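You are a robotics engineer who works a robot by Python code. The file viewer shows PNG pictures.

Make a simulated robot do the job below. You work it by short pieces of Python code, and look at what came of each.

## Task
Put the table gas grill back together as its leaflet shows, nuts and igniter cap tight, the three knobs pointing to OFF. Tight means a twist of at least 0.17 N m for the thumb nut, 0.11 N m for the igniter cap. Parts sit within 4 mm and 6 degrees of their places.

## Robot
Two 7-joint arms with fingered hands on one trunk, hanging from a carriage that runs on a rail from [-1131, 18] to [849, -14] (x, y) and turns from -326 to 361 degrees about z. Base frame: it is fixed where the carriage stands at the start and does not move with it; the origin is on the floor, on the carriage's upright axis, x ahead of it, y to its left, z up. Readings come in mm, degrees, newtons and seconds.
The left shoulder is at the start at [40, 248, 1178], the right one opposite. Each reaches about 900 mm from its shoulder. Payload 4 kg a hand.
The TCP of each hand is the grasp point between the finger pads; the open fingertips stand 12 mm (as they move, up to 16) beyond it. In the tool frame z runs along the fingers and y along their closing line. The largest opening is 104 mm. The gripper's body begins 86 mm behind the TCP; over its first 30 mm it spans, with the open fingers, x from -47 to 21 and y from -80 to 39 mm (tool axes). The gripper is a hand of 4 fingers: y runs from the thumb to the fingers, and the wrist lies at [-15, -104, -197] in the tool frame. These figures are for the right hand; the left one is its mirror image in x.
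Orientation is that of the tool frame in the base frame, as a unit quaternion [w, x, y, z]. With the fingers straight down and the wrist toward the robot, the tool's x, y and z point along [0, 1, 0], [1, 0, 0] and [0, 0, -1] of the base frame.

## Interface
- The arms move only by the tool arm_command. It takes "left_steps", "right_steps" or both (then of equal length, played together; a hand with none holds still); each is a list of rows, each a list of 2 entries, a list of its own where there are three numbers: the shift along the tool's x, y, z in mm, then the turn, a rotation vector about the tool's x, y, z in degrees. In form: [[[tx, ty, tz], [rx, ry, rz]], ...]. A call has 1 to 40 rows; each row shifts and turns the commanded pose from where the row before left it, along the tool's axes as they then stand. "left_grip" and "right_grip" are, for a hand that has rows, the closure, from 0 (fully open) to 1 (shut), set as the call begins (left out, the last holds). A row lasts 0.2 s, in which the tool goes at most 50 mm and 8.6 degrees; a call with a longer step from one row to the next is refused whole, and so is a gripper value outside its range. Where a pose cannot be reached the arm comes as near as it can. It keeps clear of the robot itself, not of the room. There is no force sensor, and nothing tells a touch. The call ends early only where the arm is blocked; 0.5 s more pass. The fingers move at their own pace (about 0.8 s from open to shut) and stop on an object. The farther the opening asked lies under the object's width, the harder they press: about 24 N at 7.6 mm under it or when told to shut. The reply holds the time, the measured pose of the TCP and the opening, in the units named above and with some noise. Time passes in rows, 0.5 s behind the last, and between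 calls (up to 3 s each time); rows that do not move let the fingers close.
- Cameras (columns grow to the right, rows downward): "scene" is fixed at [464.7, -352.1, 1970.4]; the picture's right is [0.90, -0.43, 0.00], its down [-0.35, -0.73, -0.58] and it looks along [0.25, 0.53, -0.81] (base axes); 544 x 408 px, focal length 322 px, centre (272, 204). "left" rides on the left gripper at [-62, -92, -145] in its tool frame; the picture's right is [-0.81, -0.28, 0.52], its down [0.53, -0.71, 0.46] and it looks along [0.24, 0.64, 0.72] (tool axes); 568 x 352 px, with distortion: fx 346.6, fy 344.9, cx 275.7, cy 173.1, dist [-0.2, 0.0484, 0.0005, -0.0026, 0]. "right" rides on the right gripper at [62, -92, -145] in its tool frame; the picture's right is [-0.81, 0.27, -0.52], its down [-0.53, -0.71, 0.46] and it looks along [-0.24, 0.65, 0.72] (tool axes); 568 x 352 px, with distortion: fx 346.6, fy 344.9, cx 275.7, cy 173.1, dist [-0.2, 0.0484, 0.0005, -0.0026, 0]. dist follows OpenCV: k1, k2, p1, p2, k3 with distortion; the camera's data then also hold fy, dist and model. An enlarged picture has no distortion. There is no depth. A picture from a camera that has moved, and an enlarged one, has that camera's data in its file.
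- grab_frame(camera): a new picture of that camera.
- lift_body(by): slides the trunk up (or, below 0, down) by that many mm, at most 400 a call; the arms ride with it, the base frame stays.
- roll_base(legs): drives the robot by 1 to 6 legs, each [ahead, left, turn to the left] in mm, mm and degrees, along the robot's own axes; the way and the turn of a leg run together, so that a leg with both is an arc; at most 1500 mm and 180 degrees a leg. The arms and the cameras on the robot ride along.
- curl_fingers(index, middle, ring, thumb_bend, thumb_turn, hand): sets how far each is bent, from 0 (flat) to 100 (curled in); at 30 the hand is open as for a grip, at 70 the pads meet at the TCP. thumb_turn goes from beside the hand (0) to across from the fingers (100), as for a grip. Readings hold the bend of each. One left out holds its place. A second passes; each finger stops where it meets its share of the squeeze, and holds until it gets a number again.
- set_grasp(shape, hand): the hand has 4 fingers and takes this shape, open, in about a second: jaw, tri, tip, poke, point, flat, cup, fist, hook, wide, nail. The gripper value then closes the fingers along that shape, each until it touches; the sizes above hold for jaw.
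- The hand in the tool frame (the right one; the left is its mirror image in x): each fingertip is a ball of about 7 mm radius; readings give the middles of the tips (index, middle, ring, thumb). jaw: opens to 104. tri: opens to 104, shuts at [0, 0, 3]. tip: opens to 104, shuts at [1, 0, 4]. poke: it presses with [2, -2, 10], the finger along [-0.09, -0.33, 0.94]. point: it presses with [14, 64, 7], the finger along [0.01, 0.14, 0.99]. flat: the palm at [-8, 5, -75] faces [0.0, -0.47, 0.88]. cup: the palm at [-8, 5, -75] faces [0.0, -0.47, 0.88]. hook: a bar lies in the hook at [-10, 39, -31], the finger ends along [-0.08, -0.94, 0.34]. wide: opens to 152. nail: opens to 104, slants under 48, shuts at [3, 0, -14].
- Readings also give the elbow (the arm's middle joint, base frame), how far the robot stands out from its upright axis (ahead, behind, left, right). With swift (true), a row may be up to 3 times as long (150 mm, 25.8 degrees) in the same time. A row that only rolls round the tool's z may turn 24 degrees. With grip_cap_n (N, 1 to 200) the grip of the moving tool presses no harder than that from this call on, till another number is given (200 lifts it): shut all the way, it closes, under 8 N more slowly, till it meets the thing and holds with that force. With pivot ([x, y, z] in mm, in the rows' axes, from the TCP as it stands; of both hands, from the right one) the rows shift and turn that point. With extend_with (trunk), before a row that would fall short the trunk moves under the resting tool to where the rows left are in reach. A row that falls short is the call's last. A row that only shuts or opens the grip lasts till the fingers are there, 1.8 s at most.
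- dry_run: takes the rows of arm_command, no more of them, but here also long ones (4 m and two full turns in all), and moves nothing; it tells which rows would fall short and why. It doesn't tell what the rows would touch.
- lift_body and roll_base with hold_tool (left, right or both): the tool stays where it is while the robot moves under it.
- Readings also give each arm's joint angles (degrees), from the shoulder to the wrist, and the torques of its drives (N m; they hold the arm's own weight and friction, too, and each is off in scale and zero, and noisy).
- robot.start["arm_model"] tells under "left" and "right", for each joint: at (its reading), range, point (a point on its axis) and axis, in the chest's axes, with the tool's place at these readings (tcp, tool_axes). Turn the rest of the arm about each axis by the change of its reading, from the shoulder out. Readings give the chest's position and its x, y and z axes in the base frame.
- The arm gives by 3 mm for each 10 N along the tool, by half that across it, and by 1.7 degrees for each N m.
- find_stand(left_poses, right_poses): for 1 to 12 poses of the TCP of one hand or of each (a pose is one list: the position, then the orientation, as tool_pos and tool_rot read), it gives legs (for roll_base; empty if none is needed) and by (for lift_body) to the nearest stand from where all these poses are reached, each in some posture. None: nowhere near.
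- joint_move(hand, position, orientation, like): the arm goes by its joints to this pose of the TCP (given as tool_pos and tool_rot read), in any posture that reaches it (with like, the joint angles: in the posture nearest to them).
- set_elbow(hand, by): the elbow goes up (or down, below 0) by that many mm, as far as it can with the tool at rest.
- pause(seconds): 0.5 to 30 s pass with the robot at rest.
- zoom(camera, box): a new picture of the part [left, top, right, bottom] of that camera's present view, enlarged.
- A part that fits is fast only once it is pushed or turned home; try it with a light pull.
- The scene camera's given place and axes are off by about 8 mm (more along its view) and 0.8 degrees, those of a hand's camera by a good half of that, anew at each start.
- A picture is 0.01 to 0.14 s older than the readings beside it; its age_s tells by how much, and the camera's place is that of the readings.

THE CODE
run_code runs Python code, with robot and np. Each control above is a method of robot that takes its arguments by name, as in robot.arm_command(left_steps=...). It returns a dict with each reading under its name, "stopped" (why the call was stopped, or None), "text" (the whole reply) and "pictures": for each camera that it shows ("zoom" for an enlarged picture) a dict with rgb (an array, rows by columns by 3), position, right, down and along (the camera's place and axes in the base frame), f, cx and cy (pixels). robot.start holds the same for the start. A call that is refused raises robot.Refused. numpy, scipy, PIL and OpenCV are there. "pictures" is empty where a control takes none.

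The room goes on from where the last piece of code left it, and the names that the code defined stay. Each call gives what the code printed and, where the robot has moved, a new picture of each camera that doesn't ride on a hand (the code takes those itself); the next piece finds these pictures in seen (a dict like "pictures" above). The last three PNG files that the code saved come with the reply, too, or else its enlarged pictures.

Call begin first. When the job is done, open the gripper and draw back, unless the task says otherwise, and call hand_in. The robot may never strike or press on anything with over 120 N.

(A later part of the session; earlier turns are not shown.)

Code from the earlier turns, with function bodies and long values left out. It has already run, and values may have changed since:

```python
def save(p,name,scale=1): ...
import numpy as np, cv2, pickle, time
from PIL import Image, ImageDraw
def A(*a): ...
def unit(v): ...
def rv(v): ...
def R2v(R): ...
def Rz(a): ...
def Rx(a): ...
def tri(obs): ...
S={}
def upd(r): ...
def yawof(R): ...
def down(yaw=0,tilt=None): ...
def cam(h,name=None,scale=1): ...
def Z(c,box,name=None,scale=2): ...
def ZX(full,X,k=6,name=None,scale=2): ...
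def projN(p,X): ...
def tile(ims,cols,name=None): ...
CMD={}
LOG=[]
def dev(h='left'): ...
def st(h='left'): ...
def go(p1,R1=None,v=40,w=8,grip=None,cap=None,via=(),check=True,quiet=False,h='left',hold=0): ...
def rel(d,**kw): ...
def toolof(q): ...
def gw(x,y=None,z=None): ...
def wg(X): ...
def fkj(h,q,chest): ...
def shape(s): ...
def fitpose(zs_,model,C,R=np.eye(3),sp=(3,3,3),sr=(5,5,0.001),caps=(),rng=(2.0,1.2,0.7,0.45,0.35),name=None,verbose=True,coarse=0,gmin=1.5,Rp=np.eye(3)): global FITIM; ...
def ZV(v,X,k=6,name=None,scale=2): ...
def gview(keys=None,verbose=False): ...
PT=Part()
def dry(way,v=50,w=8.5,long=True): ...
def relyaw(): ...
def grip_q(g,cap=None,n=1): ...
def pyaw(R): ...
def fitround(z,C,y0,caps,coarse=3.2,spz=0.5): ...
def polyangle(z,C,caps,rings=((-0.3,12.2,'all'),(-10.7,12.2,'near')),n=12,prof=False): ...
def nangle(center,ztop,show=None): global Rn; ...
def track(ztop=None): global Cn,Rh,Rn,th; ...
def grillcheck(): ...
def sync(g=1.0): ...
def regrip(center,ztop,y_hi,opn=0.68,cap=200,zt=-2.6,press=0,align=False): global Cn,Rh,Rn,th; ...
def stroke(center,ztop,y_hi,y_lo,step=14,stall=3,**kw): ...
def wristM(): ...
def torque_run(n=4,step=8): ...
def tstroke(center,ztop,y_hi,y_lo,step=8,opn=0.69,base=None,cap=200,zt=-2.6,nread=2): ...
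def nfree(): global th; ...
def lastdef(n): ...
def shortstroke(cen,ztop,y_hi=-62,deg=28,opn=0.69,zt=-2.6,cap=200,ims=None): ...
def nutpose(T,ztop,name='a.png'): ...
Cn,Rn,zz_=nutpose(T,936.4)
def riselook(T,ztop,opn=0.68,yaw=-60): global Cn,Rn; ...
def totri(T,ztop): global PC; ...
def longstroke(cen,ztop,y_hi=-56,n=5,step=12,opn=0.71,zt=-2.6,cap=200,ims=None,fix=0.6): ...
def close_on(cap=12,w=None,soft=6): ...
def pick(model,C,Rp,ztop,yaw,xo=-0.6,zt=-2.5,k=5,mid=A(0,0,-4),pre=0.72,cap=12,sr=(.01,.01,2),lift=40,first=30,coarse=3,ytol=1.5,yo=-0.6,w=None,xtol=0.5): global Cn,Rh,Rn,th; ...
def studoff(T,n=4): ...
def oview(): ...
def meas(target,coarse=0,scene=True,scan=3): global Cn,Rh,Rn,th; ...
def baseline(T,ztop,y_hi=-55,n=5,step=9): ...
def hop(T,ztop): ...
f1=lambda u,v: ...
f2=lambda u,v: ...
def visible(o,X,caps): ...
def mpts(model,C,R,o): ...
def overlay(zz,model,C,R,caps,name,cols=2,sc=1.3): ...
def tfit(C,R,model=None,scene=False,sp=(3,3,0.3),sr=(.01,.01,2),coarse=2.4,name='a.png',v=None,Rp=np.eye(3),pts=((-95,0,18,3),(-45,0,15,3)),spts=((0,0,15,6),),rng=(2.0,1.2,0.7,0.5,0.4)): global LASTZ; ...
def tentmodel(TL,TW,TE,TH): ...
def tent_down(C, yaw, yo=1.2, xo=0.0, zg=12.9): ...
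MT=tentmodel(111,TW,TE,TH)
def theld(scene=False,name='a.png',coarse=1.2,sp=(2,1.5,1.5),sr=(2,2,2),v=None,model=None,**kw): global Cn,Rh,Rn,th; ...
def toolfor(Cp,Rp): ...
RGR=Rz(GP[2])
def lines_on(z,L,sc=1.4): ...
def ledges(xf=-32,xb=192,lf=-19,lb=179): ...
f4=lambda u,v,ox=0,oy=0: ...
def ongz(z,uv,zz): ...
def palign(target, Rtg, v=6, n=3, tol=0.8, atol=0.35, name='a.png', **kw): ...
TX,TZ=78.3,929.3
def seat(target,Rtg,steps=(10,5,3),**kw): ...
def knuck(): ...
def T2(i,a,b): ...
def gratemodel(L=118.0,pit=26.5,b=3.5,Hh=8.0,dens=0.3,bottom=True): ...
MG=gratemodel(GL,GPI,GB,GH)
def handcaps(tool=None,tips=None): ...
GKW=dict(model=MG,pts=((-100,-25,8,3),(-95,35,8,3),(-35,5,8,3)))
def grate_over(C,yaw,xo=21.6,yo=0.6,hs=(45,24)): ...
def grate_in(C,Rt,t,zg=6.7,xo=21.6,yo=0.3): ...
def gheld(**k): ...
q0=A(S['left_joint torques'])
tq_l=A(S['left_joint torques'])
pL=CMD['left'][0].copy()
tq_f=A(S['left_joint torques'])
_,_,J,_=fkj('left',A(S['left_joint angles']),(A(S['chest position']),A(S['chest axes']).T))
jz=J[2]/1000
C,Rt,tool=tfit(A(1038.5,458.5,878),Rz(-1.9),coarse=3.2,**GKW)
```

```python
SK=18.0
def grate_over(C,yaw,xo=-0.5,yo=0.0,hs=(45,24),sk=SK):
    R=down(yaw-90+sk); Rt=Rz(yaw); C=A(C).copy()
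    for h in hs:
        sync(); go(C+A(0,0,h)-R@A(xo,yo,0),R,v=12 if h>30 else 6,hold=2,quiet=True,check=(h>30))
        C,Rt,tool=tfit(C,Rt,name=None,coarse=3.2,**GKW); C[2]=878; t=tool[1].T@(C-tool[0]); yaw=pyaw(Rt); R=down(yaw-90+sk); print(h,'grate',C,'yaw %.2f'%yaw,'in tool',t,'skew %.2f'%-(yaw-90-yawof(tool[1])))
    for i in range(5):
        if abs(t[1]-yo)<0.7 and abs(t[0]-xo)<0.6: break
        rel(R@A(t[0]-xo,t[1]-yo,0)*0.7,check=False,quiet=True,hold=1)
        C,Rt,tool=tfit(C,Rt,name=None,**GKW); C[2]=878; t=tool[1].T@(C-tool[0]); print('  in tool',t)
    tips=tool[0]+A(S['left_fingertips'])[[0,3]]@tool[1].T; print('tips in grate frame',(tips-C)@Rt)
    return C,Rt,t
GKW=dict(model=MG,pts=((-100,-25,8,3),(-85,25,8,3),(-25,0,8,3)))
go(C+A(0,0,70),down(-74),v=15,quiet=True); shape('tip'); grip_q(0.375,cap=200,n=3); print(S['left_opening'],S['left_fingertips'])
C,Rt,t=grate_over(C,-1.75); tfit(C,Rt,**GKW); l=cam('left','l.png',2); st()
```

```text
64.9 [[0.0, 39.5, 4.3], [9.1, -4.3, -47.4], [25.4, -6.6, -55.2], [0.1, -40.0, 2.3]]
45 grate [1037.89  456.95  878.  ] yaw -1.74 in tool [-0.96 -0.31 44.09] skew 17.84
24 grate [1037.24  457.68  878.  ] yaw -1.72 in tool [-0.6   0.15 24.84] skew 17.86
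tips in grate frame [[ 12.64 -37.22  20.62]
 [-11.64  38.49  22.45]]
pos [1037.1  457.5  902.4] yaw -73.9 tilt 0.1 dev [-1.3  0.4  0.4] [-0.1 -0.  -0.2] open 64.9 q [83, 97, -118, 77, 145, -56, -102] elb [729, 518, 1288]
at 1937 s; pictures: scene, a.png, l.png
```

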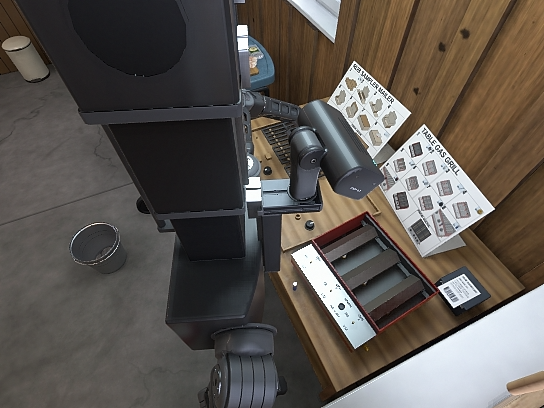

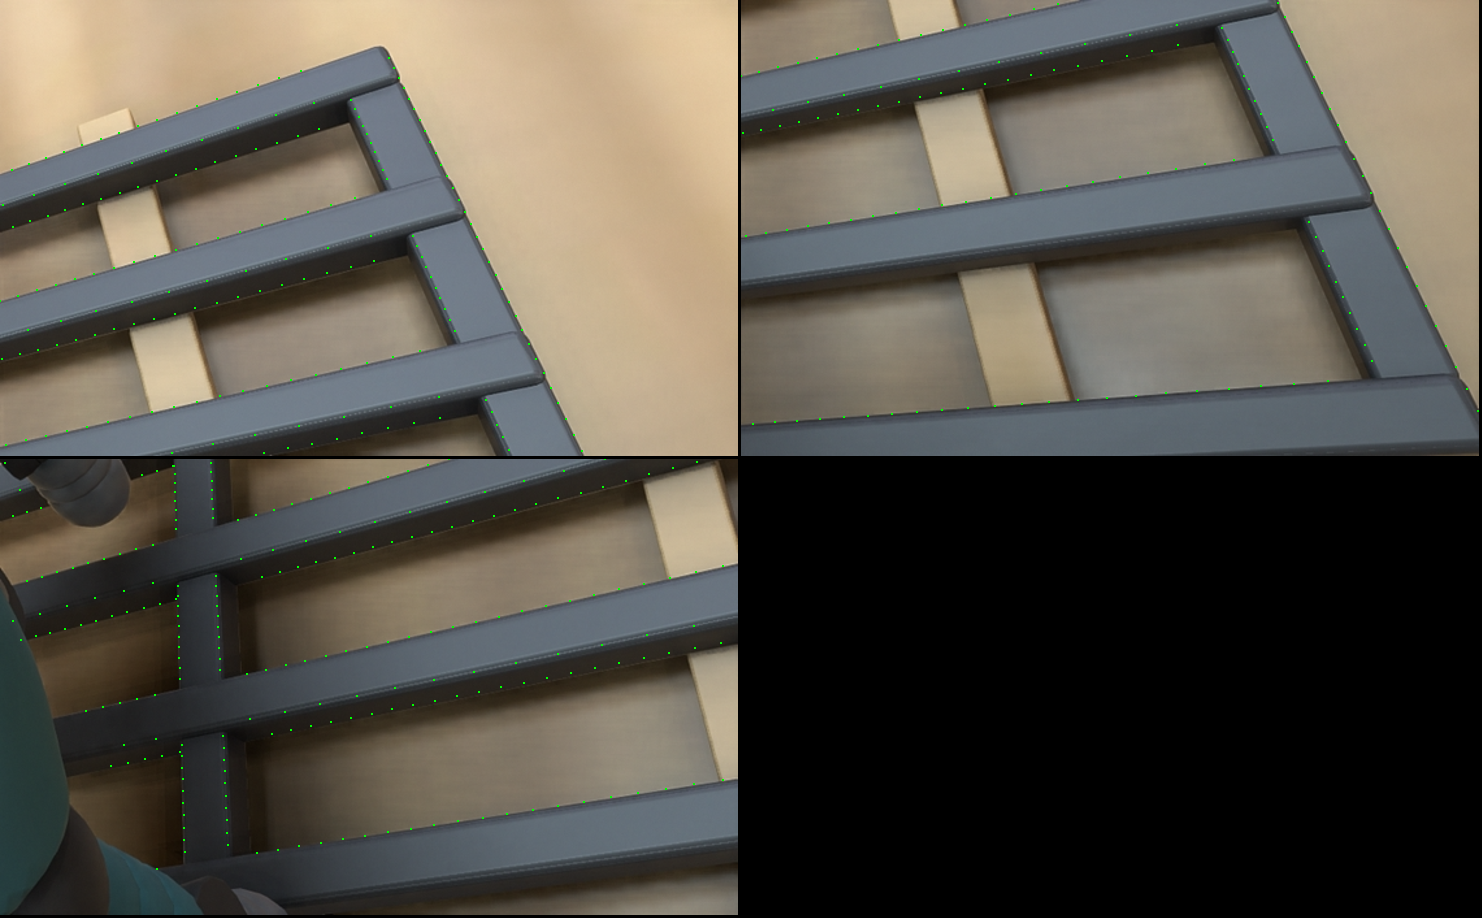

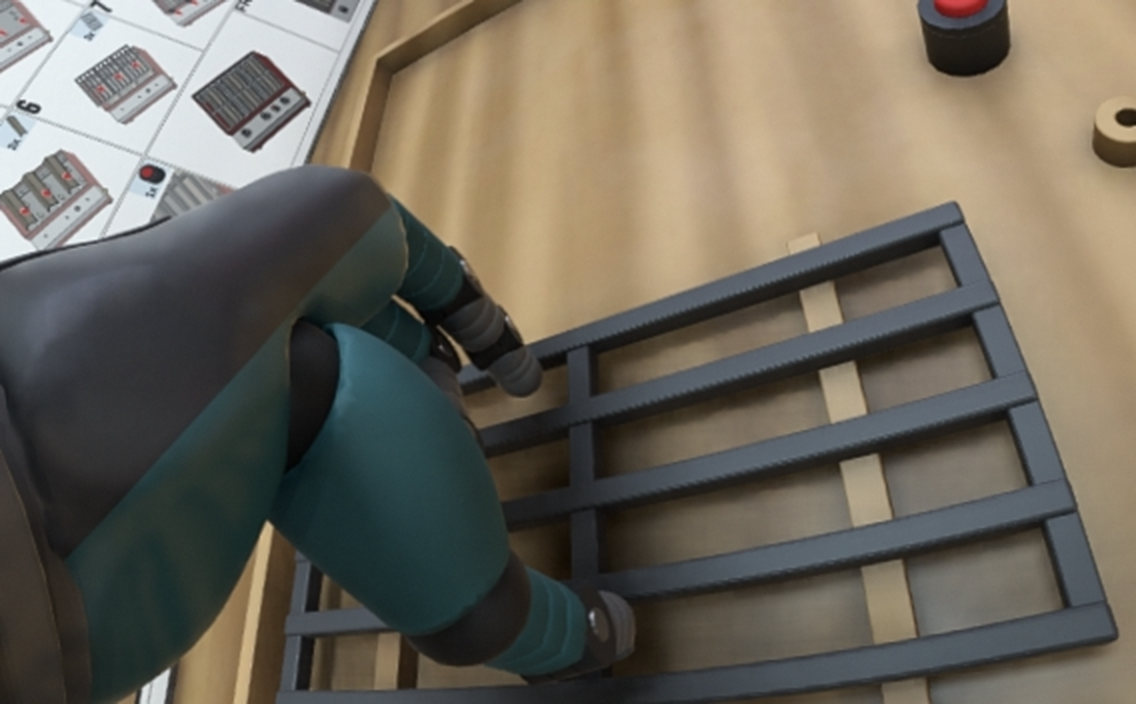

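```python
C,Rt,tool=grate_in(C,Rt,t,zg=6.5,xo=-0.5,yo=-0.2)
th=tool[1].T@(C-tool[0]); Rh=tool[1].T@Rt
close_on(cap=200,w=66,soft=8); gheld(name=None,coarse=0)
for d in (6,7): rel((0,0,d),v=2,check=False,hold=1,quiet=True); gheld(name=None,coarse=0,sr=(2,4,2),rng=(3,2,1.2,0.7,0.5))
upd(robot.pause(seconds=2)); gheld(coarse=0,sr=(2,4,2),rng=(3,2,1.2,0.7,0.5)); l=cam('left','l.png',2); print(S['left_fingertips'])
```

```text
15 grate [1038.2  458.5  878.1] yaw -1.73 in tool [-1.34  0.53 14.89] dev [0.9 2.6 1. ] open 65.5
10 grate [1038.02  458.37  878.31] yaw -1.68 in tool [-1.38  0.6   9.76] dev [-0.2  2.5  0.7] open 65.5
6.5 grate [1037.74  458.18  878.49] yaw -1.73 in tool [-1.39  0.54  7.08] dev [0.1 2.1 1.1] open 65.5
closing [62.2, 59.3, 59.4, 54.6, 54.2] tips [1.1, 36.8, 3.7] [0.0, -34.7, 2.9]
 part [1036.85  457.82  879.55] yaw -1.34 roll 3.41 pitch -2.57 | in hand [-1.04  0.53  5.59] [ 3.12  3.18 17.04] open 54.2
 part [1035.86  458.    882.36] yaw 0.23 roll 3.90 pitch -3.12 | in hand [-2.69 -0.2   5.67] [ 3.5   3.7  15.81] open 53.9
 part [1037.18  455.2   889.55] yaw -0.14 roll 4.79 pitch -1.21 | in hand [-1.62  1.56  7.02] [ 4.7   2.02 16.24] open 53.8
 part [1038.15  455.64  889.04] yaw -0.91 roll 0.52 pitch -0.40 | in hand [-0.41  1.69  7.4 ] [ 0.56  0.61 17.08] open 53.3
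[[0.6, 38.1, 4.0], [9.1, -2.4, -59.4], [24.3, -3.8, -66.1], [0.4, -35.0, 2.8]]
at 1949 s; pictures: scene, a.png, l.png
```

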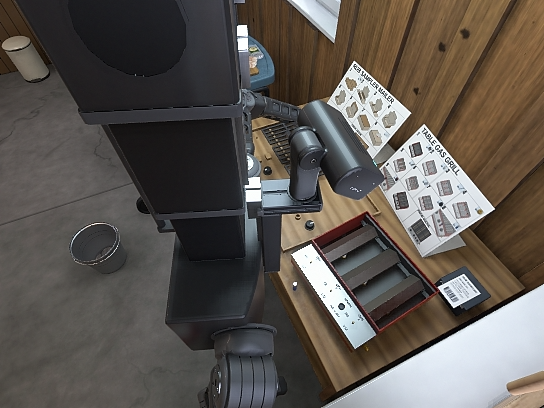

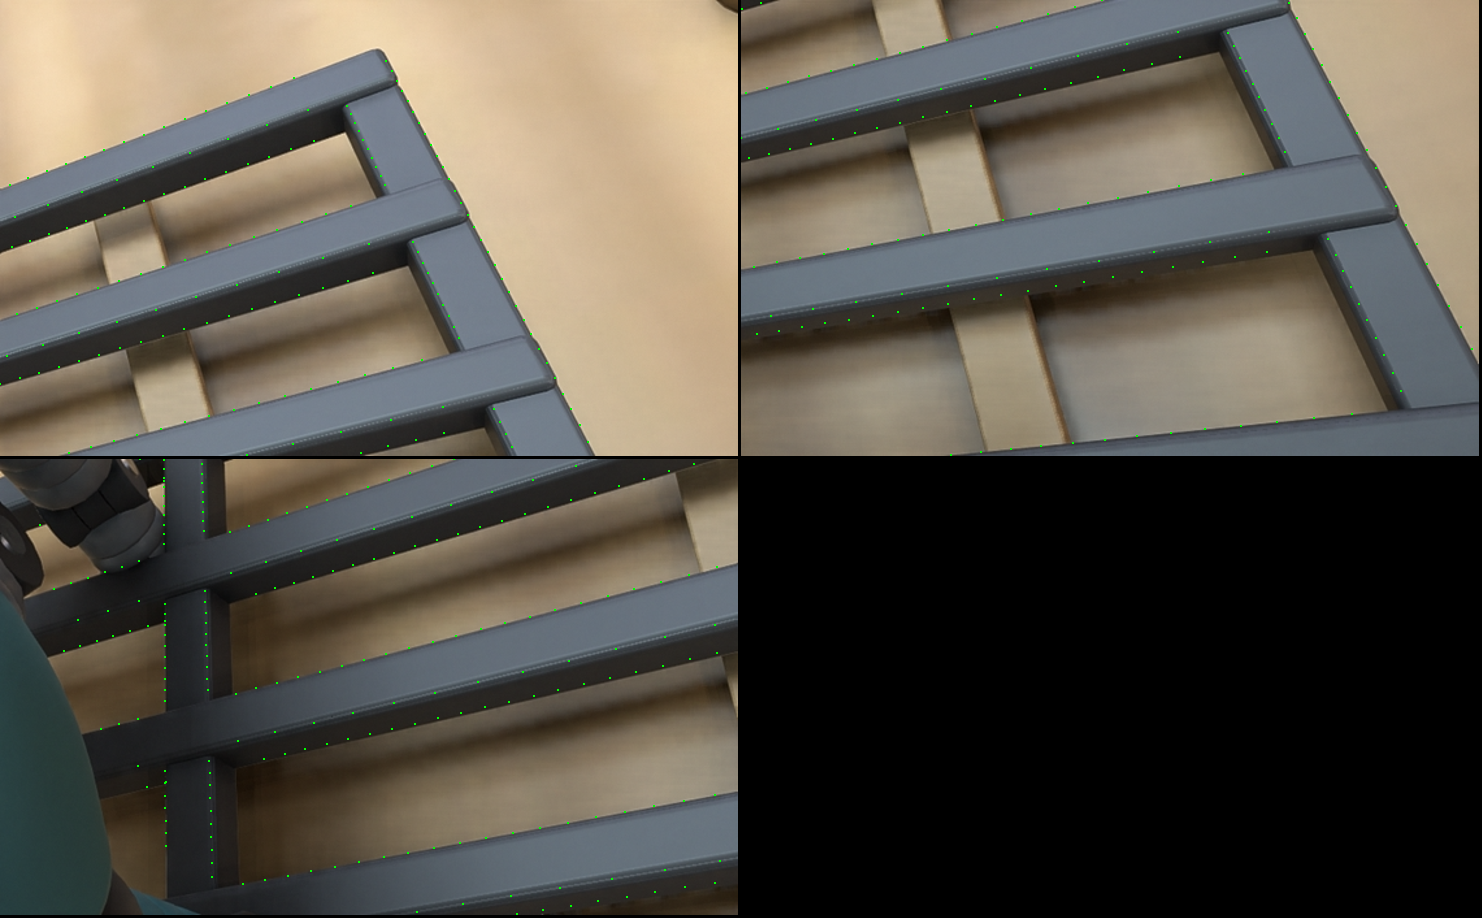

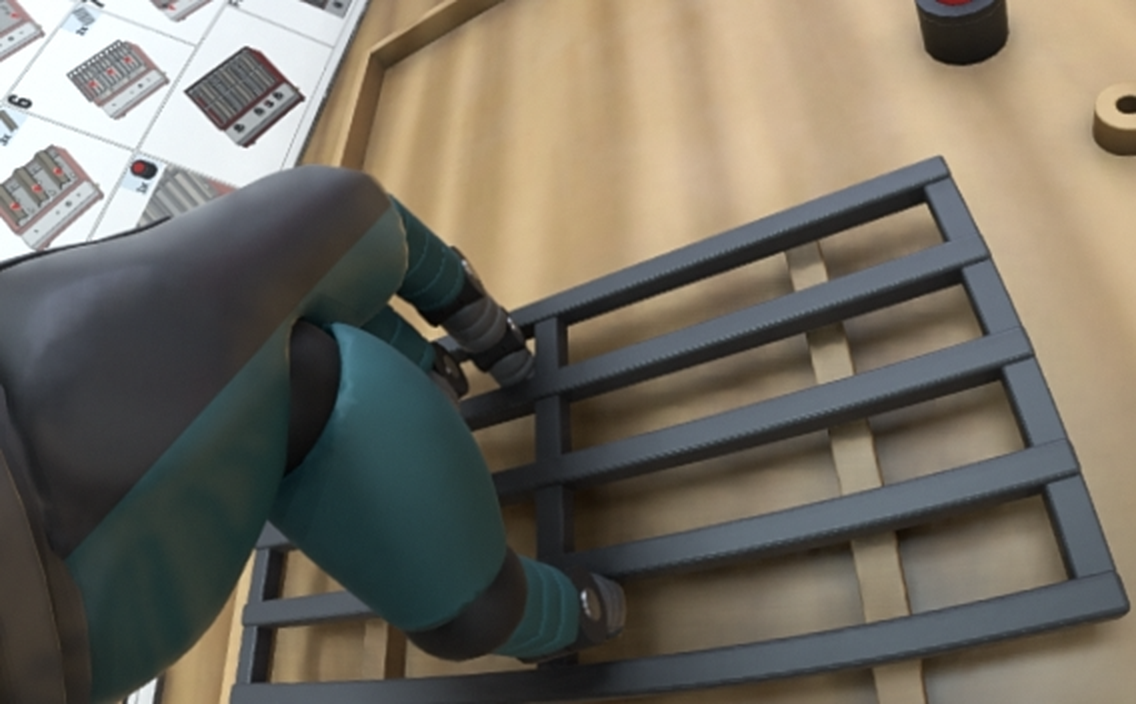

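```python
rel((0,0,12),v=4,check=False,hold=1,quiet=True); gheld(name=None,coarse=1.2,sr=(2,4,2),rng=(3,2,1.2,0.7,0.5))
for i in range(3):
    upd(robot.pause(seconds=3)); gheld(name='a.png' if i==2 else None,coarse=1.2,sr=(2,4,2),rng=(3,2,1.2,0.7,0.5))
print(S['left_fingertips'])
pt,Rt=toolfor(gw(TX,-116,1000),RGR); p=CMD['left'][0]
print(dry([(A(p[0],p[1],1030),None),(A(pt[0],pt[1],1030),Rt),(pt-A(0,0,35),Rt)]))
```

```text
part [1037.99  455.84  901.25] yaw -0.67 roll 0.44 pitch -0.07 | in hand [-0.59  1.68  7.39] [ 0.51  0.29 16.81] open 53.3
 part [1037.23  455.69  900.99] yaw 0.71 roll 0.24 pitch 0.29 | in hand [-1.41  1.58  7.46] [ 0.37 -0.09 15.45] open 53.3
 part [1037.58  455.79  900.98] yaw 0.15 roll 0.31 pitch -0.10 | in hand [-1.04  1.59  7.47] [ 0.39  0.31 16.  ] open 53.3
 part [1037.59  455.79  900.99] yaw 0.14 roll 0.35 pitch -0.03 | in hand [-1.03  1.59  7.46] [ 0.44  0.25 16.02] open 53.3
[[0.2, 37.2, 3.9], [9.1, -2.4, -59.4], [24.3, -3.8, -66.1], [-0.1, -35.3, 3.0]]
3 every row is in reach
left fingertips at the last pose, as now bent (base frame): [[979.0, -218.0, 969.0], [974.0, -177.0, 1032.0], [988.0, -170.0, 1039.0], [954.0, -151.0, 970.0]]
True
at 1959 s; pictures: scene, a.png
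```

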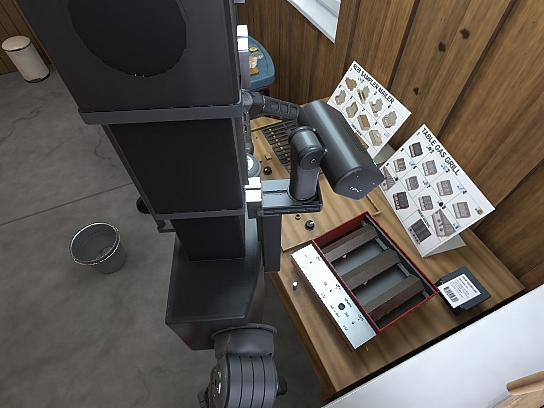

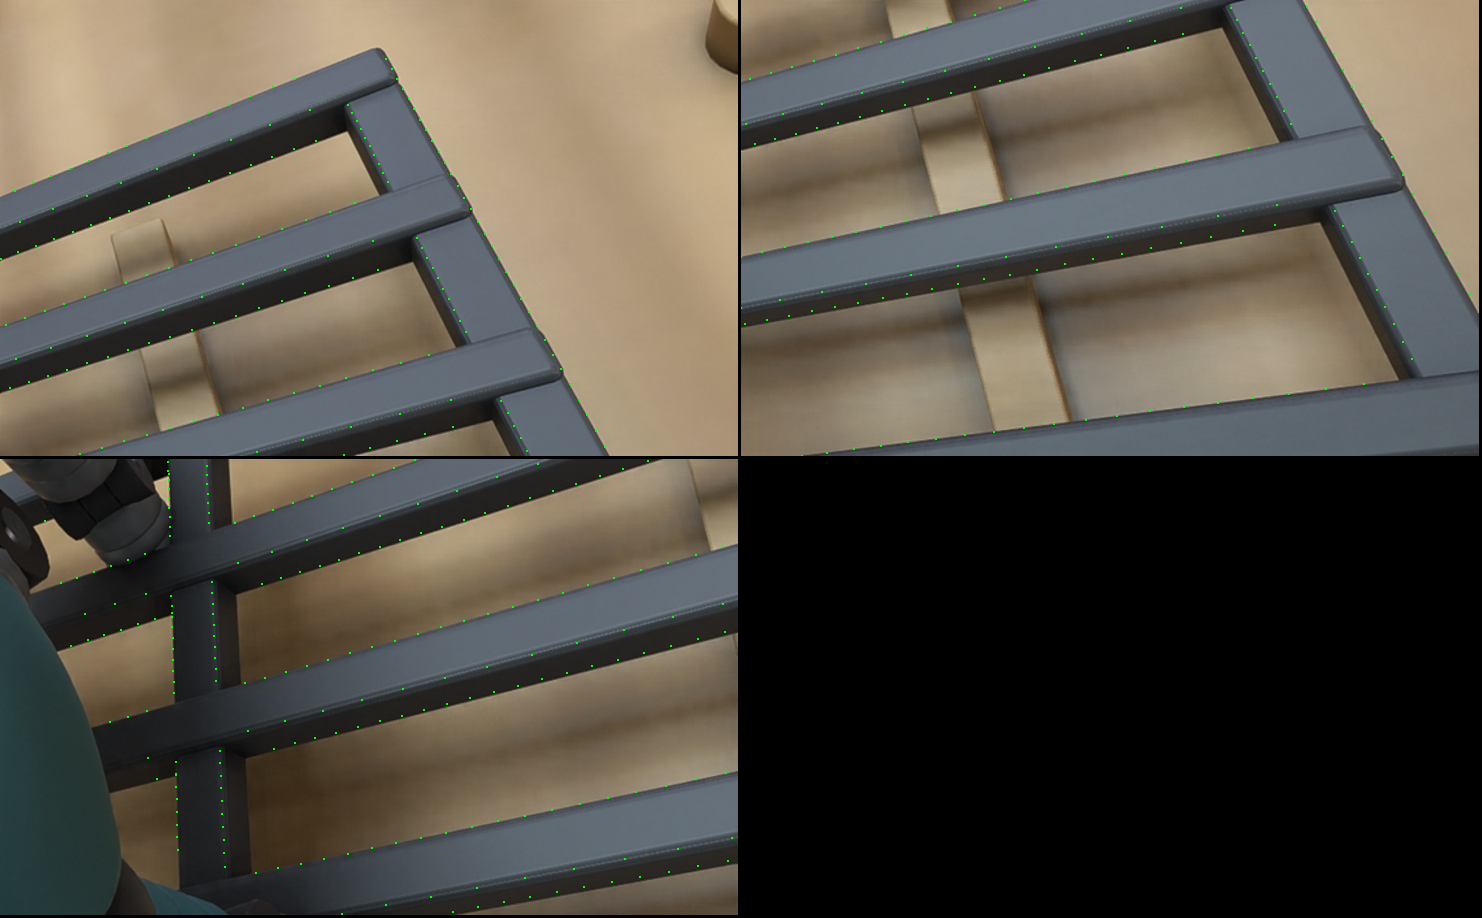

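```python
def smooth(way,v=16):
    # rows with a gentle start and stop on each leg
    p,R=CMD['left']; out=[]
    for p1,R1 in way:
        R1=R if R1 is None else R1; L=np.linalg.norm(A(p1)-p); w=R2v(R1@R.T); n=max(3,int(np.ceil(max(L/v,np.linalg.norm(w)/3)*1.5)))
        for s in (1-np.cos(np.linspace(0,np.pi,n+1)[1:]))/2: out.append((p+(A(p1)-p)*s,rv(w*s)@R,50))
        p,R=A(p1),R1
    return out
def sgo(way,v=16,hold=1):
    o=smooth(way,v); go(o[-1][0],o[-1][1],via=o[:-1],v=50,w=8.5,check=False,hold=hold,quiet=True)
sgo([(A(p[0],p[1],1030),None)],v=14); gheld(name=None,coarse=1.2,sr=(2,4,2),rng=(3,2,1.2,0.7,0.5))
pt,Rt=toolfor(gw(TX,-112,1000),RGR)
sgo([(A(pt[0],pt[1],1030),Rt)],v=28); gheld(name=None,coarse=1.2,sr=(2,4,2),rng=(3,2,1.2,0.7,0.5))
GSK=dict(GKW,spts=((0,0,4,5),),sr=(2,3,2),rng=(3,2,1.2,0.7,0.5))
theld(scene=True,v=gview(),**GSK); print(wg(Cn)); st(); l=cam('left','l.png',2)
```

```text
part [1038.37  456.16 1023.09] yaw 0.83 roll 0.17 pitch 0.25 | in hand [-1.39  1.61  7.61] [ 0.32 -0.1  15.33] open 53.3
 part [ 968.51 -181.42 1023.18] yaw 6.14 roll 2.08 pitch -2.88 | in hand [0.04 2.14 7.29] [ 1.84  3.18 13.59] open 0.0
 part [ 969.92 -180.23 1024.71] yaw 7.24 roll 5.65 pitch -3.43 | in hand [1.77 1.5  5.76] [ 5.37  4.1  12.37] open 0.0
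[  83.1  -109.41 1024.71]
pos [ 967.8 -180.1 1030.8] yaw -70.2 tilt 0.2 dev [1.7 1.1 0.8] [0.2 0.3 0. ] open 0.0 q [83, 38, -94, 111, 63, -51, 32] elb [943, 275, 1270]
at 1970 s; pictures: scene, a.png, l.png
```

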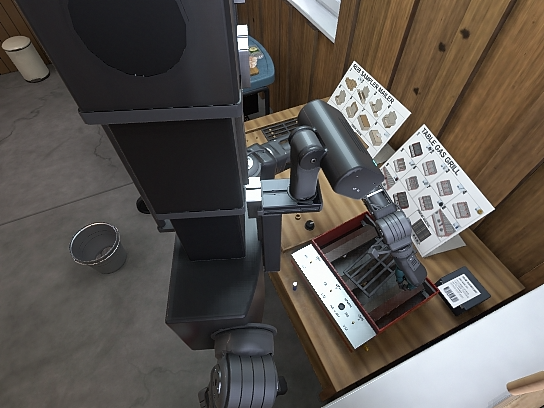

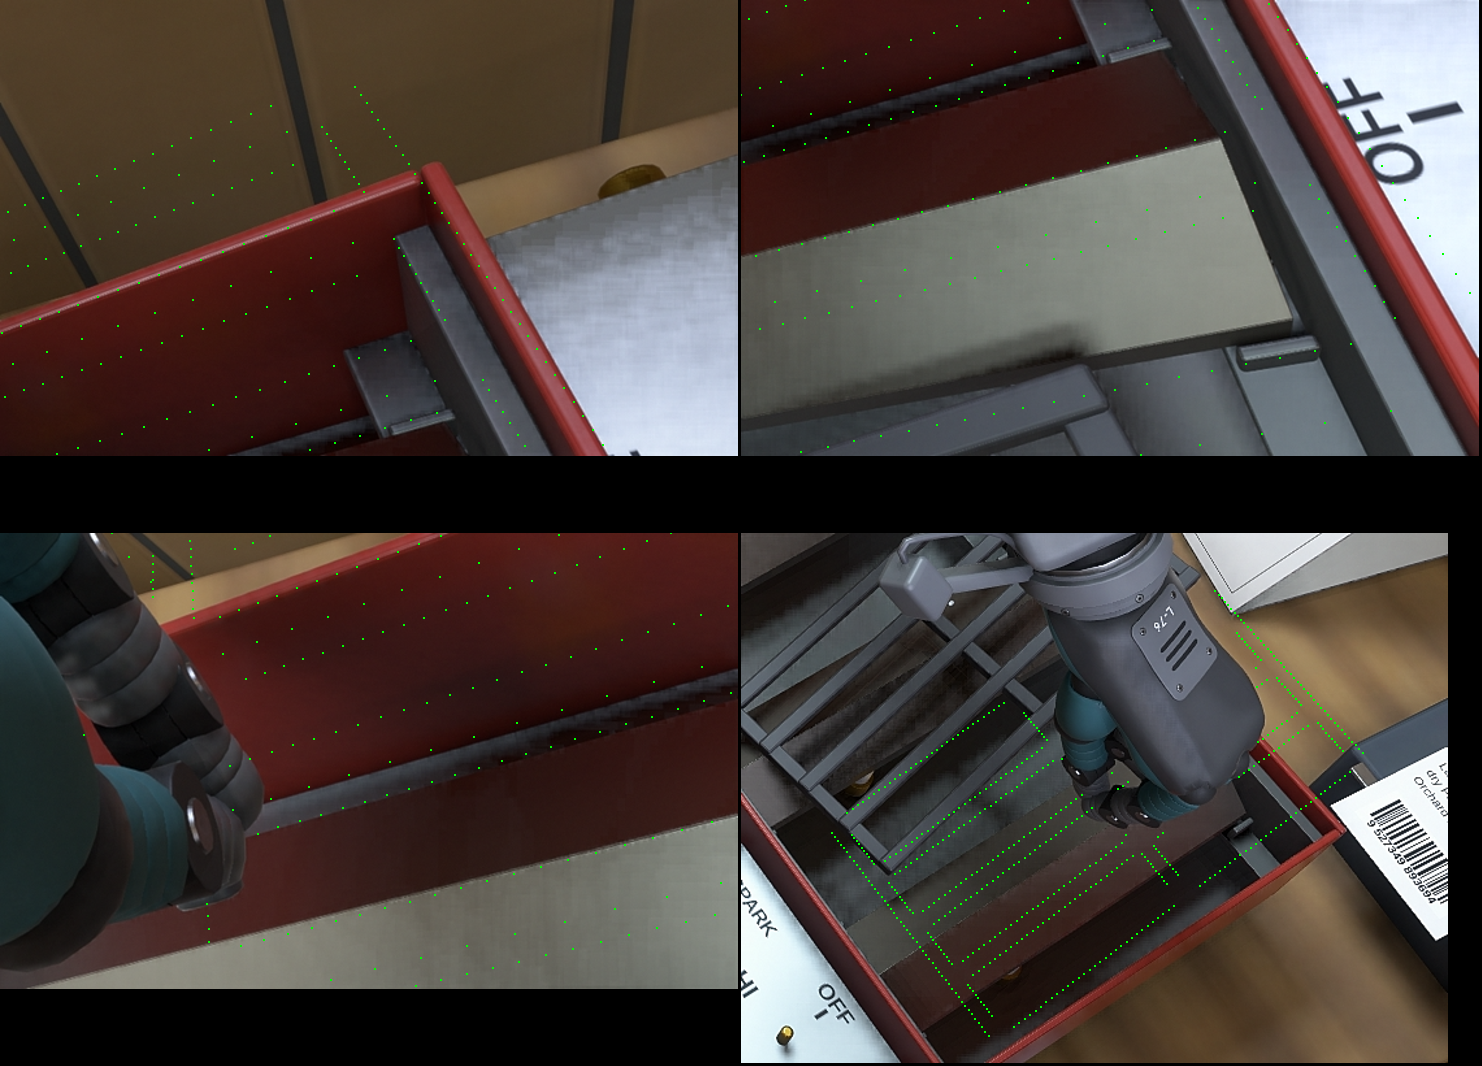

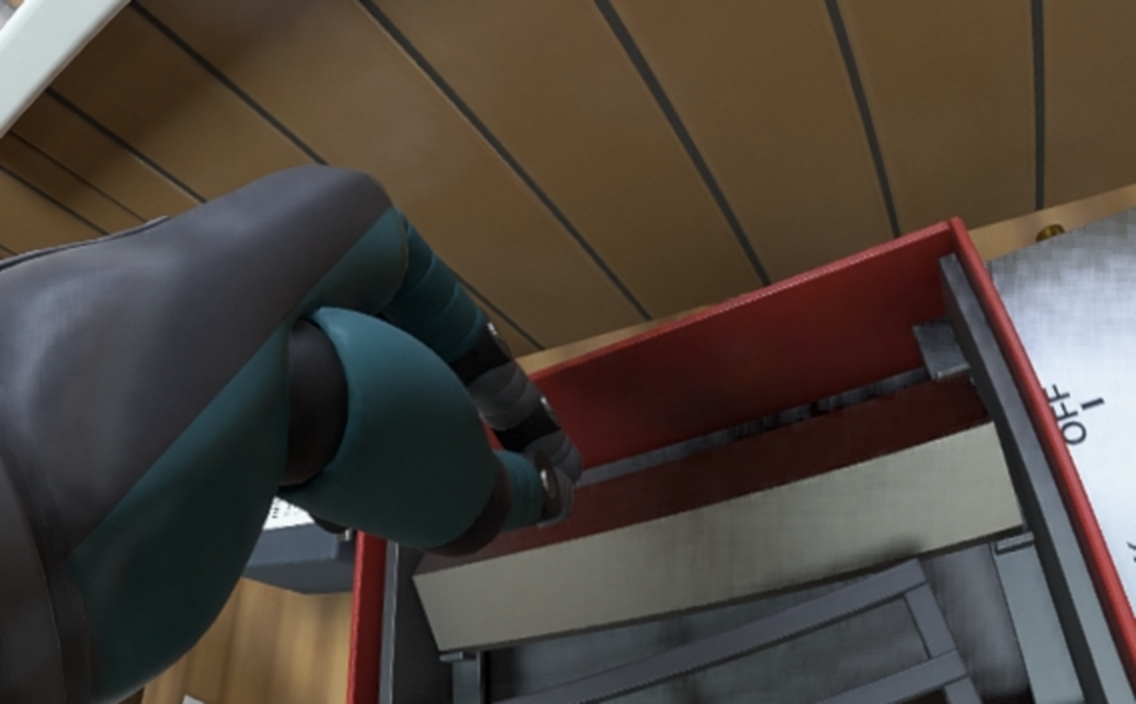

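```python
print(len(LOG)); 
for r in LOG[-3:]: print(r[1],r[3],R2v(r[4]@r[2].T))
go(A(960,-170,1100),down(-70),v=20,quiet=True); grip_q(0.4,n=2)
go(A(1000,130,1130),down(-85),v=30,hold=2)
l=cam('left','l.png',2); save(Z('scene',[295,205,445,340]),'a.png',2); grillcheck()
```

```text
1498
[1038.37  456.91  909.  ] [1038.9  458.1  908.6] [-0.13  0.1  -0.05]
[1038.37  456.91 1030.  ] [1039.5  457.3 1031.4] [-0.13  0.1  -0.05]
[ 966.09 -181.16 1030.  ] [ 967.8 -180.1 1030.8] [0.16 0.26 0.01]
pos [ 999.3  133.1 1128.8] yaw -84.8 tilt 0.5 dev [-0.7  3.1 -1.2] [-0.1  0.5  0.2] open 61.2 q [85, 90, -81, 122, 113, -62, -36] elb [770, 501, 1305]
grill shift {'ign': [0.05, 0.51], 'st3': [-2.92, 1.82], 'k1': [0.08, -0.19], 'k3': [0.52, 0.27]}
at 1976 s; pictures: scene, l.png, a.png
```

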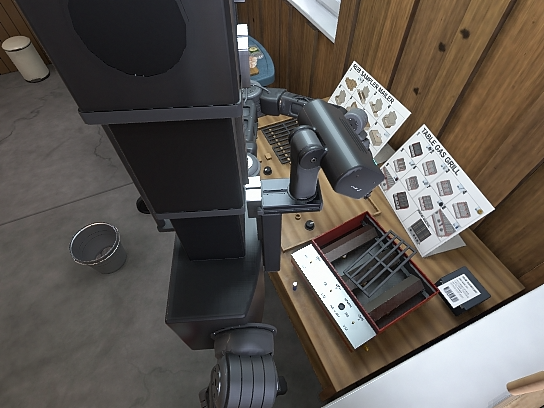

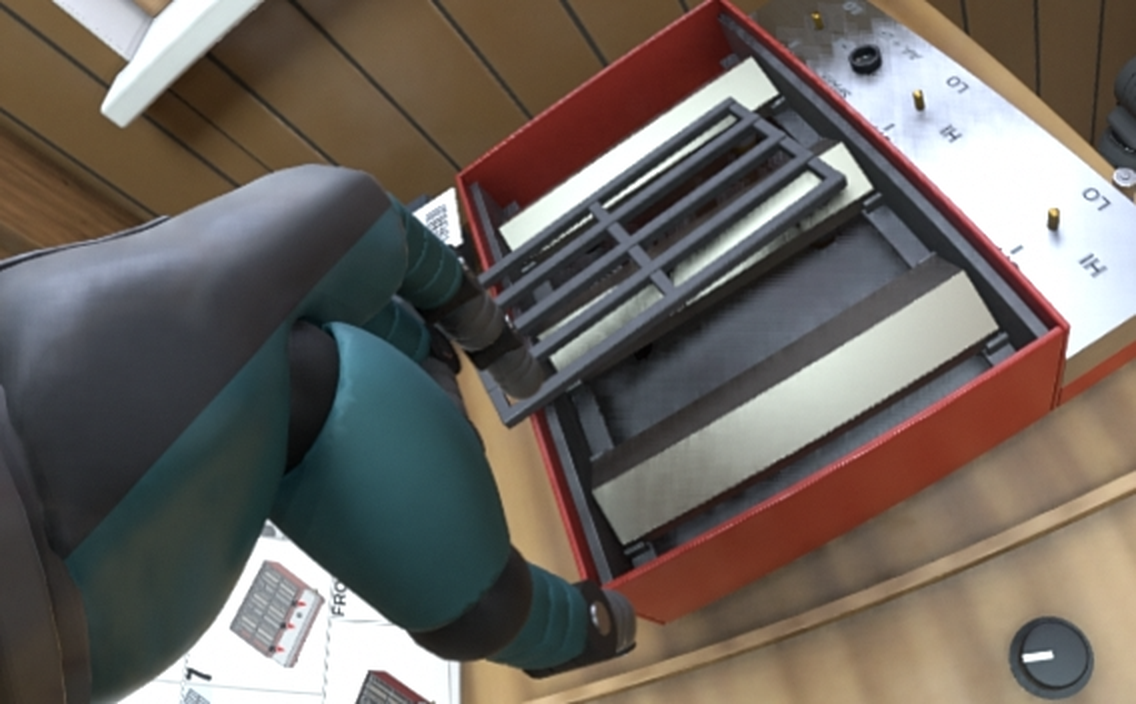

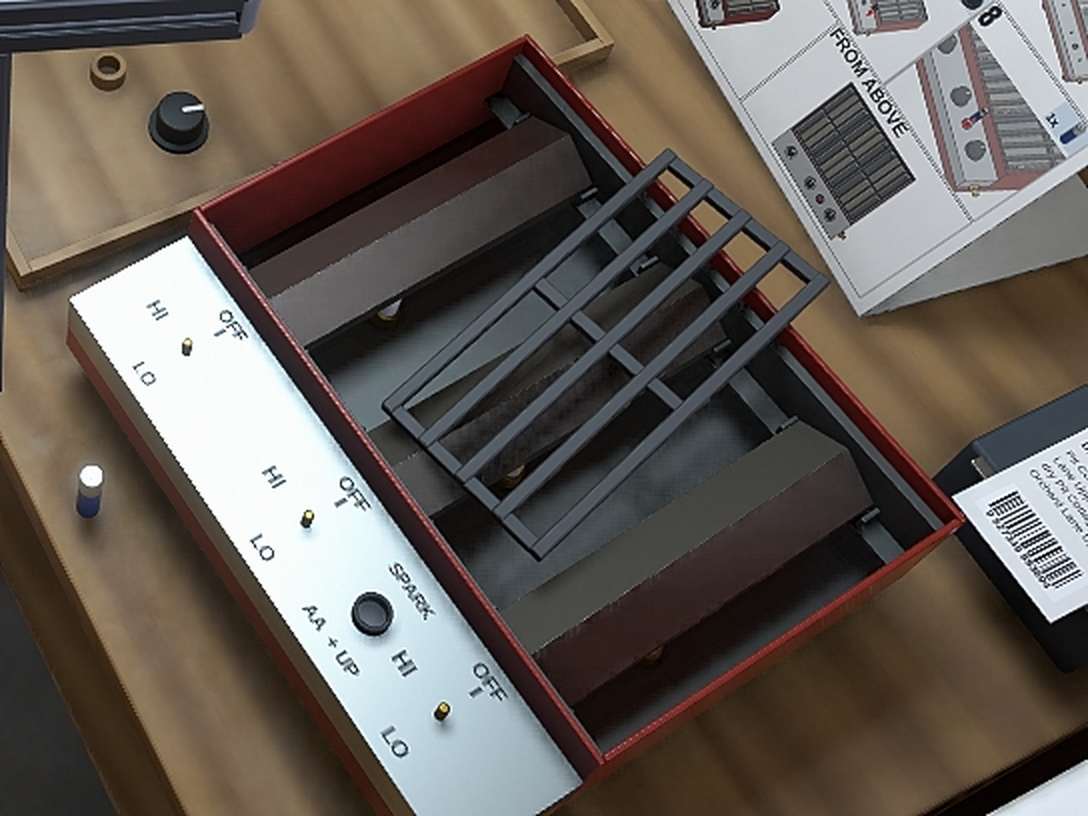

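```python
zs=Z('scene',[295,205,445,340]); h2=lambda u,v:((u+.5)/2-.5,(v+.5)/2-.5)
P={k:tri([(zs,*h2(*a)),(l,*h2(*b))]) for k,(a,b) in dict(FL=((385,403),(845,177)),FR=((540,551),(731,98)),BL=((668,149),(509,421))).items()}
print(P)
ex=unit(P['BL'][0]-P['FL'][0]); ey=P['FL'][0]-P['FR'][0]; ey=unit(ey-ex*(ey@ex)); R0=np.stack([ex,ey,np.cross(ex,ey)],1); C0=(P['FR'][0]+P['BL'][0])/2-8*R0[:,2]
v=gview(); s=cam('scene'); caps=handcaps(toolof(v['full']))
zz=[ZV(v,C0+R0@A(-70,0,4),3.5),ZV(v,C0+R0@A(20,0,4),3.5),ZX(s,C0,5)]
PT.half=False
Cg,Rg=fitpose(zz,MG,C0,R0,sp=(3,3,3),sr=(3,3,3),caps=caps,verbose=False,rng=(2.5,1.5,1,0.6,0.5)); print(wg(Cg),'yaw',pyaw(Rg),R2v(Rz(-pyaw(Rg))@Rg))
overlay(zz,MG,Cg,Rg,caps,'a.png')
for y in (116,0,-116):
    z=ZX(s,gw(TX,y,945),5); C_,R_=fitpose([z],MT,gw(TX,y,TZ),RGR,sp=(2,2,0.3),sr=(0.5,1,1.5),verbose=False); print('tent',wg(C_),R2v(RGR.T@R_))
shape('wide'); print(S['left_opening'],S['left_fingertips'])
for g in (0.1,0.2,0.25,0.3): grip_q(g,cap=200,n=2); print(g,S['left_opening'],S['left_fingertips'])
```

```text
{'FL': (array([859.58, -48.81, 967.59]), [0.36, 0.36]), 'FR': (array([ 886.64, -154.85,  970.65]), [0.36, 0.36]), 'BL': (array([1084.13,    7.93,  990.84]), [1.62, 1.62])}
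[107.88  -5.73 972.91] yaw 14.314751000362167 [-1.09 -5.8  -0.06]
tent [ 78.24 116.31 929.34] [0.11 0.02 0.19]
tent [ 77.88  -0.43 929.28] [-0.04 -0.15 -0.1 ]
tent [  78.38 -115.63  929.35] [0.26 0.01 0.35]
151.0 [[-5.8, 82.0, -14.1], [10.1, 76.5, -11.3], [27.9, 73.6, -11.0], [1.6, -82.0, -13.8]]
0.1 135.8 [[-5.4, 74.4, -6.6], [10.9, 75.4, -5.4], [27.6, 76.2, -10.1], [0.1, -73.8, -6.7]]
0.2 122.9 [[-6.6, 67.1, -2.8], [10.3, 67.7, -1.4], [27.4, 69.8, -4.6], [0.4, -67.8, -3.1]]
0.25 115.4 [[-5.3, 63.6, 0.1], [11.0, 64.0, 1.5], [27.2, 65.5, -2.6], [-0.4, -64.6, -0.6]]
0.3 108.1 [[-6.9, 59.9, 1.5], [11.3, 59.4, 3.6], [27.1, 60.5, -1.4], [0.2, -60.7, 0.9]]
at 1982 s; pictures: scene, a.png
```

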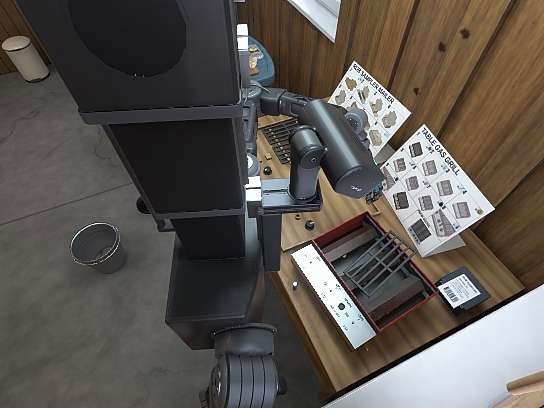

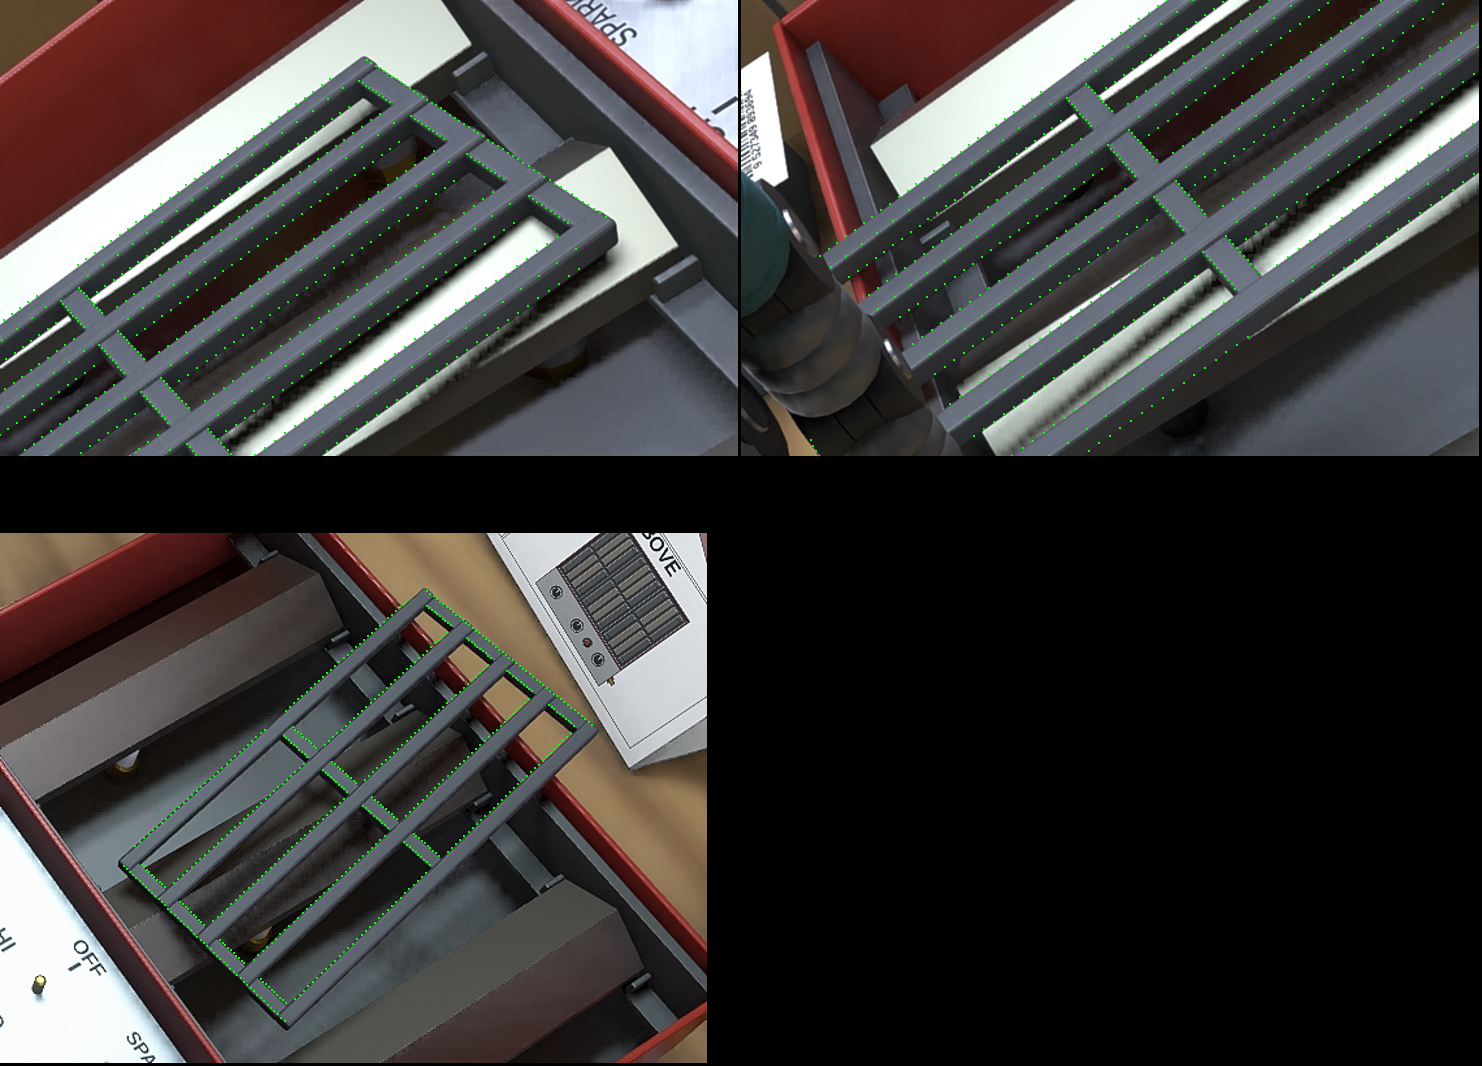

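```python
grip_q(0.1,n=2); grip_q(0.27,n=3); print(S['left_opening'],S['left_fingertips'])
l=cam('left','l.png',2); p,R=toolof(l)
def side(l,x,y0,y1,z0=-70,z1=20,s=6):
    Y,Zz=np.meshgrid(np.arange(y0,y1,1/s),np.arange(z0,z1,1/s)); P=p+np.stack([np.full_like(Y,x),Y,Zz],-1)@R.T
    uv=projN(l,P).astype('f4'); im=Image.fromarray(cv2.remap(l['rgb'],uv[...,0],uv[...,1],cv2.INTER_CUBIC)); d=ImageDraw.Draw(im)
    for y in range(int(np.ceil(y0/10))*10,y1,10):
        d.text(((y-y0)*s,0),str(y),fill=(255,255,0))
        for z in range(z0,z1,10): d.line([(y-y0)*s-3,(z-z0)*s,(y-y0)*s+3,(z-z0)*s],fill=(0,255,0)); d.line([(y-y0)*s,(z-z0)*s-3,(y-y0)*s,(z-z0)*s+3],fill=(0,255,0)); d.text((0,(z-z0)*s),str(z),fill=(255,255,0))
    return np.asarray(im)
tile([side(l,-7.5,-100,-20),side(l,-13.5,20,100)],2,'a.png');
```

```text
112.0 [[-6.0, 61.8, 1.1], [11.4, 63.1, 2.0], [26.5, 63.1, -2.3], [-0.1, -62.3, 0.5]]
at 1985 s; pictures: scene, l.png, a.png
```

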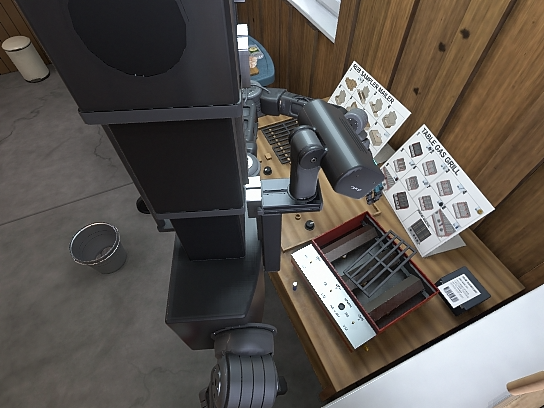

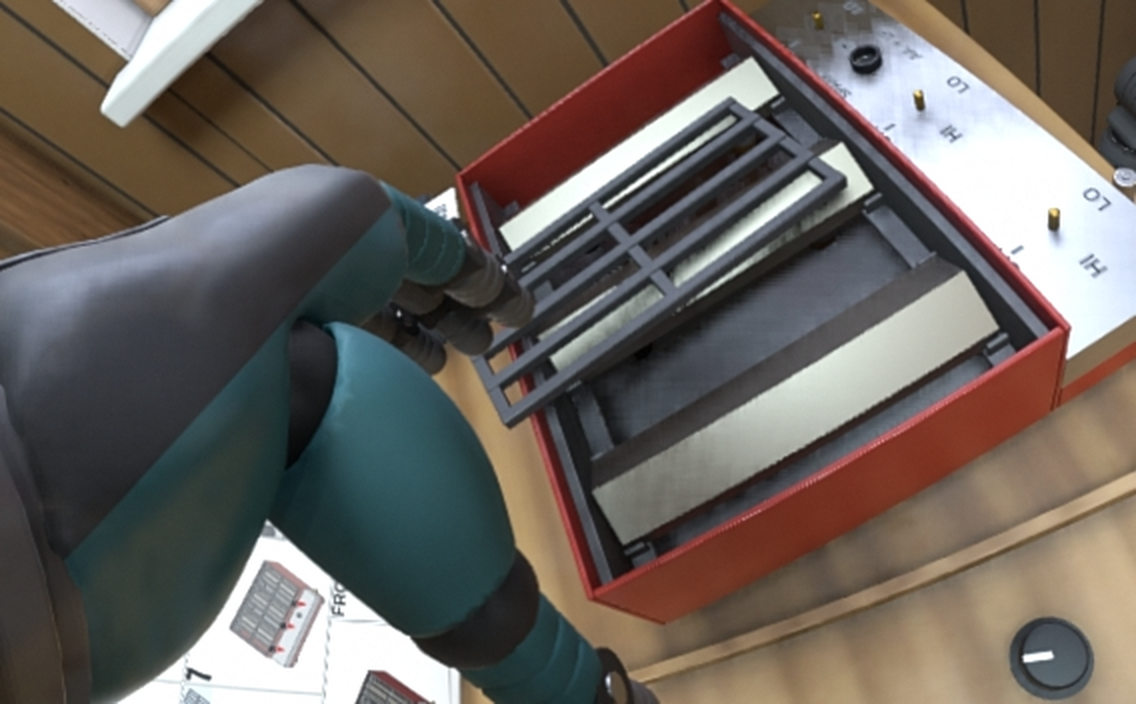

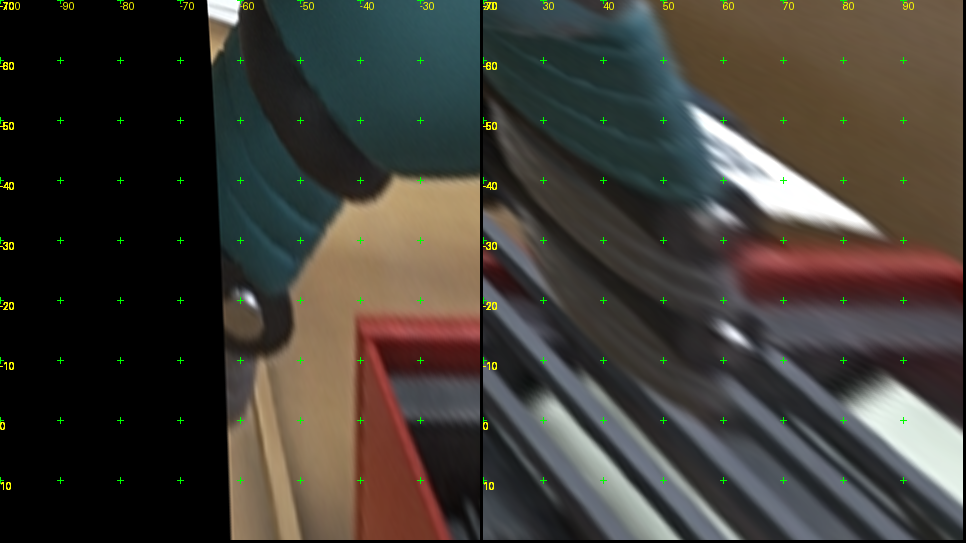

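```python
GKW=dict(model=MG,pts=((-100,-25,8,3),(-90,30,8,3),(-25,0,8,3)))
GSK=dict(GKW,spts=((0,0,4,5),),sr=(2,3,2),rng=(3,2,1.2,0.7,0.5))
grip_q(0.19,n=2); print(S['left_opening'])
R=Rg@down(-90); t0=A(4,0.3,-2.5)
go(Cg-R@(t0+A(0,0,70)),R,v=25,hold=1)
for h in (28,0):
    sync(); go(Cg-R@(t0+A(0,0,h)),R,v=10 if h else 4,hold=2,quiet=True,check=False)
    Cg,Rg,tool=tfit(Cg,Rg,scene=True,v=gview(),sp=(2,2,2),coarse=1.2,**GSK); t=tool[1].T@(Cg-tool[0]); print(h,wg(Cg),'in tool',t,R2v(tool[1].T@Rg@Rx(180)),'dev',dev()[0])
l=cam('left','l.png',2)
```

```text
123.2
pos [ 977.2  -74.2 1040.2] yaw -75.7 tilt 5.7 dev [1.5 1.9 0.6] [-0.   0.2  0.1] open 123.1 q [82, 58, -93, 124, 65, -49, 18] elb [904, 377, 1273]
28 [107.24  -5.38 972.7 ] in tool [ 5.11 -0.01 24.73] [0.37 0.39 0.06] dev [-1.4  -0.61 -0.76]
0 [107.25  -5.85 973.48] in tool [ 3.55  0.26 -2.23] [-0.02 -0.05  0.04] dev [0.19 0.81 0.59]
at 1991 s; pictures: scene, a.png, l.png
```

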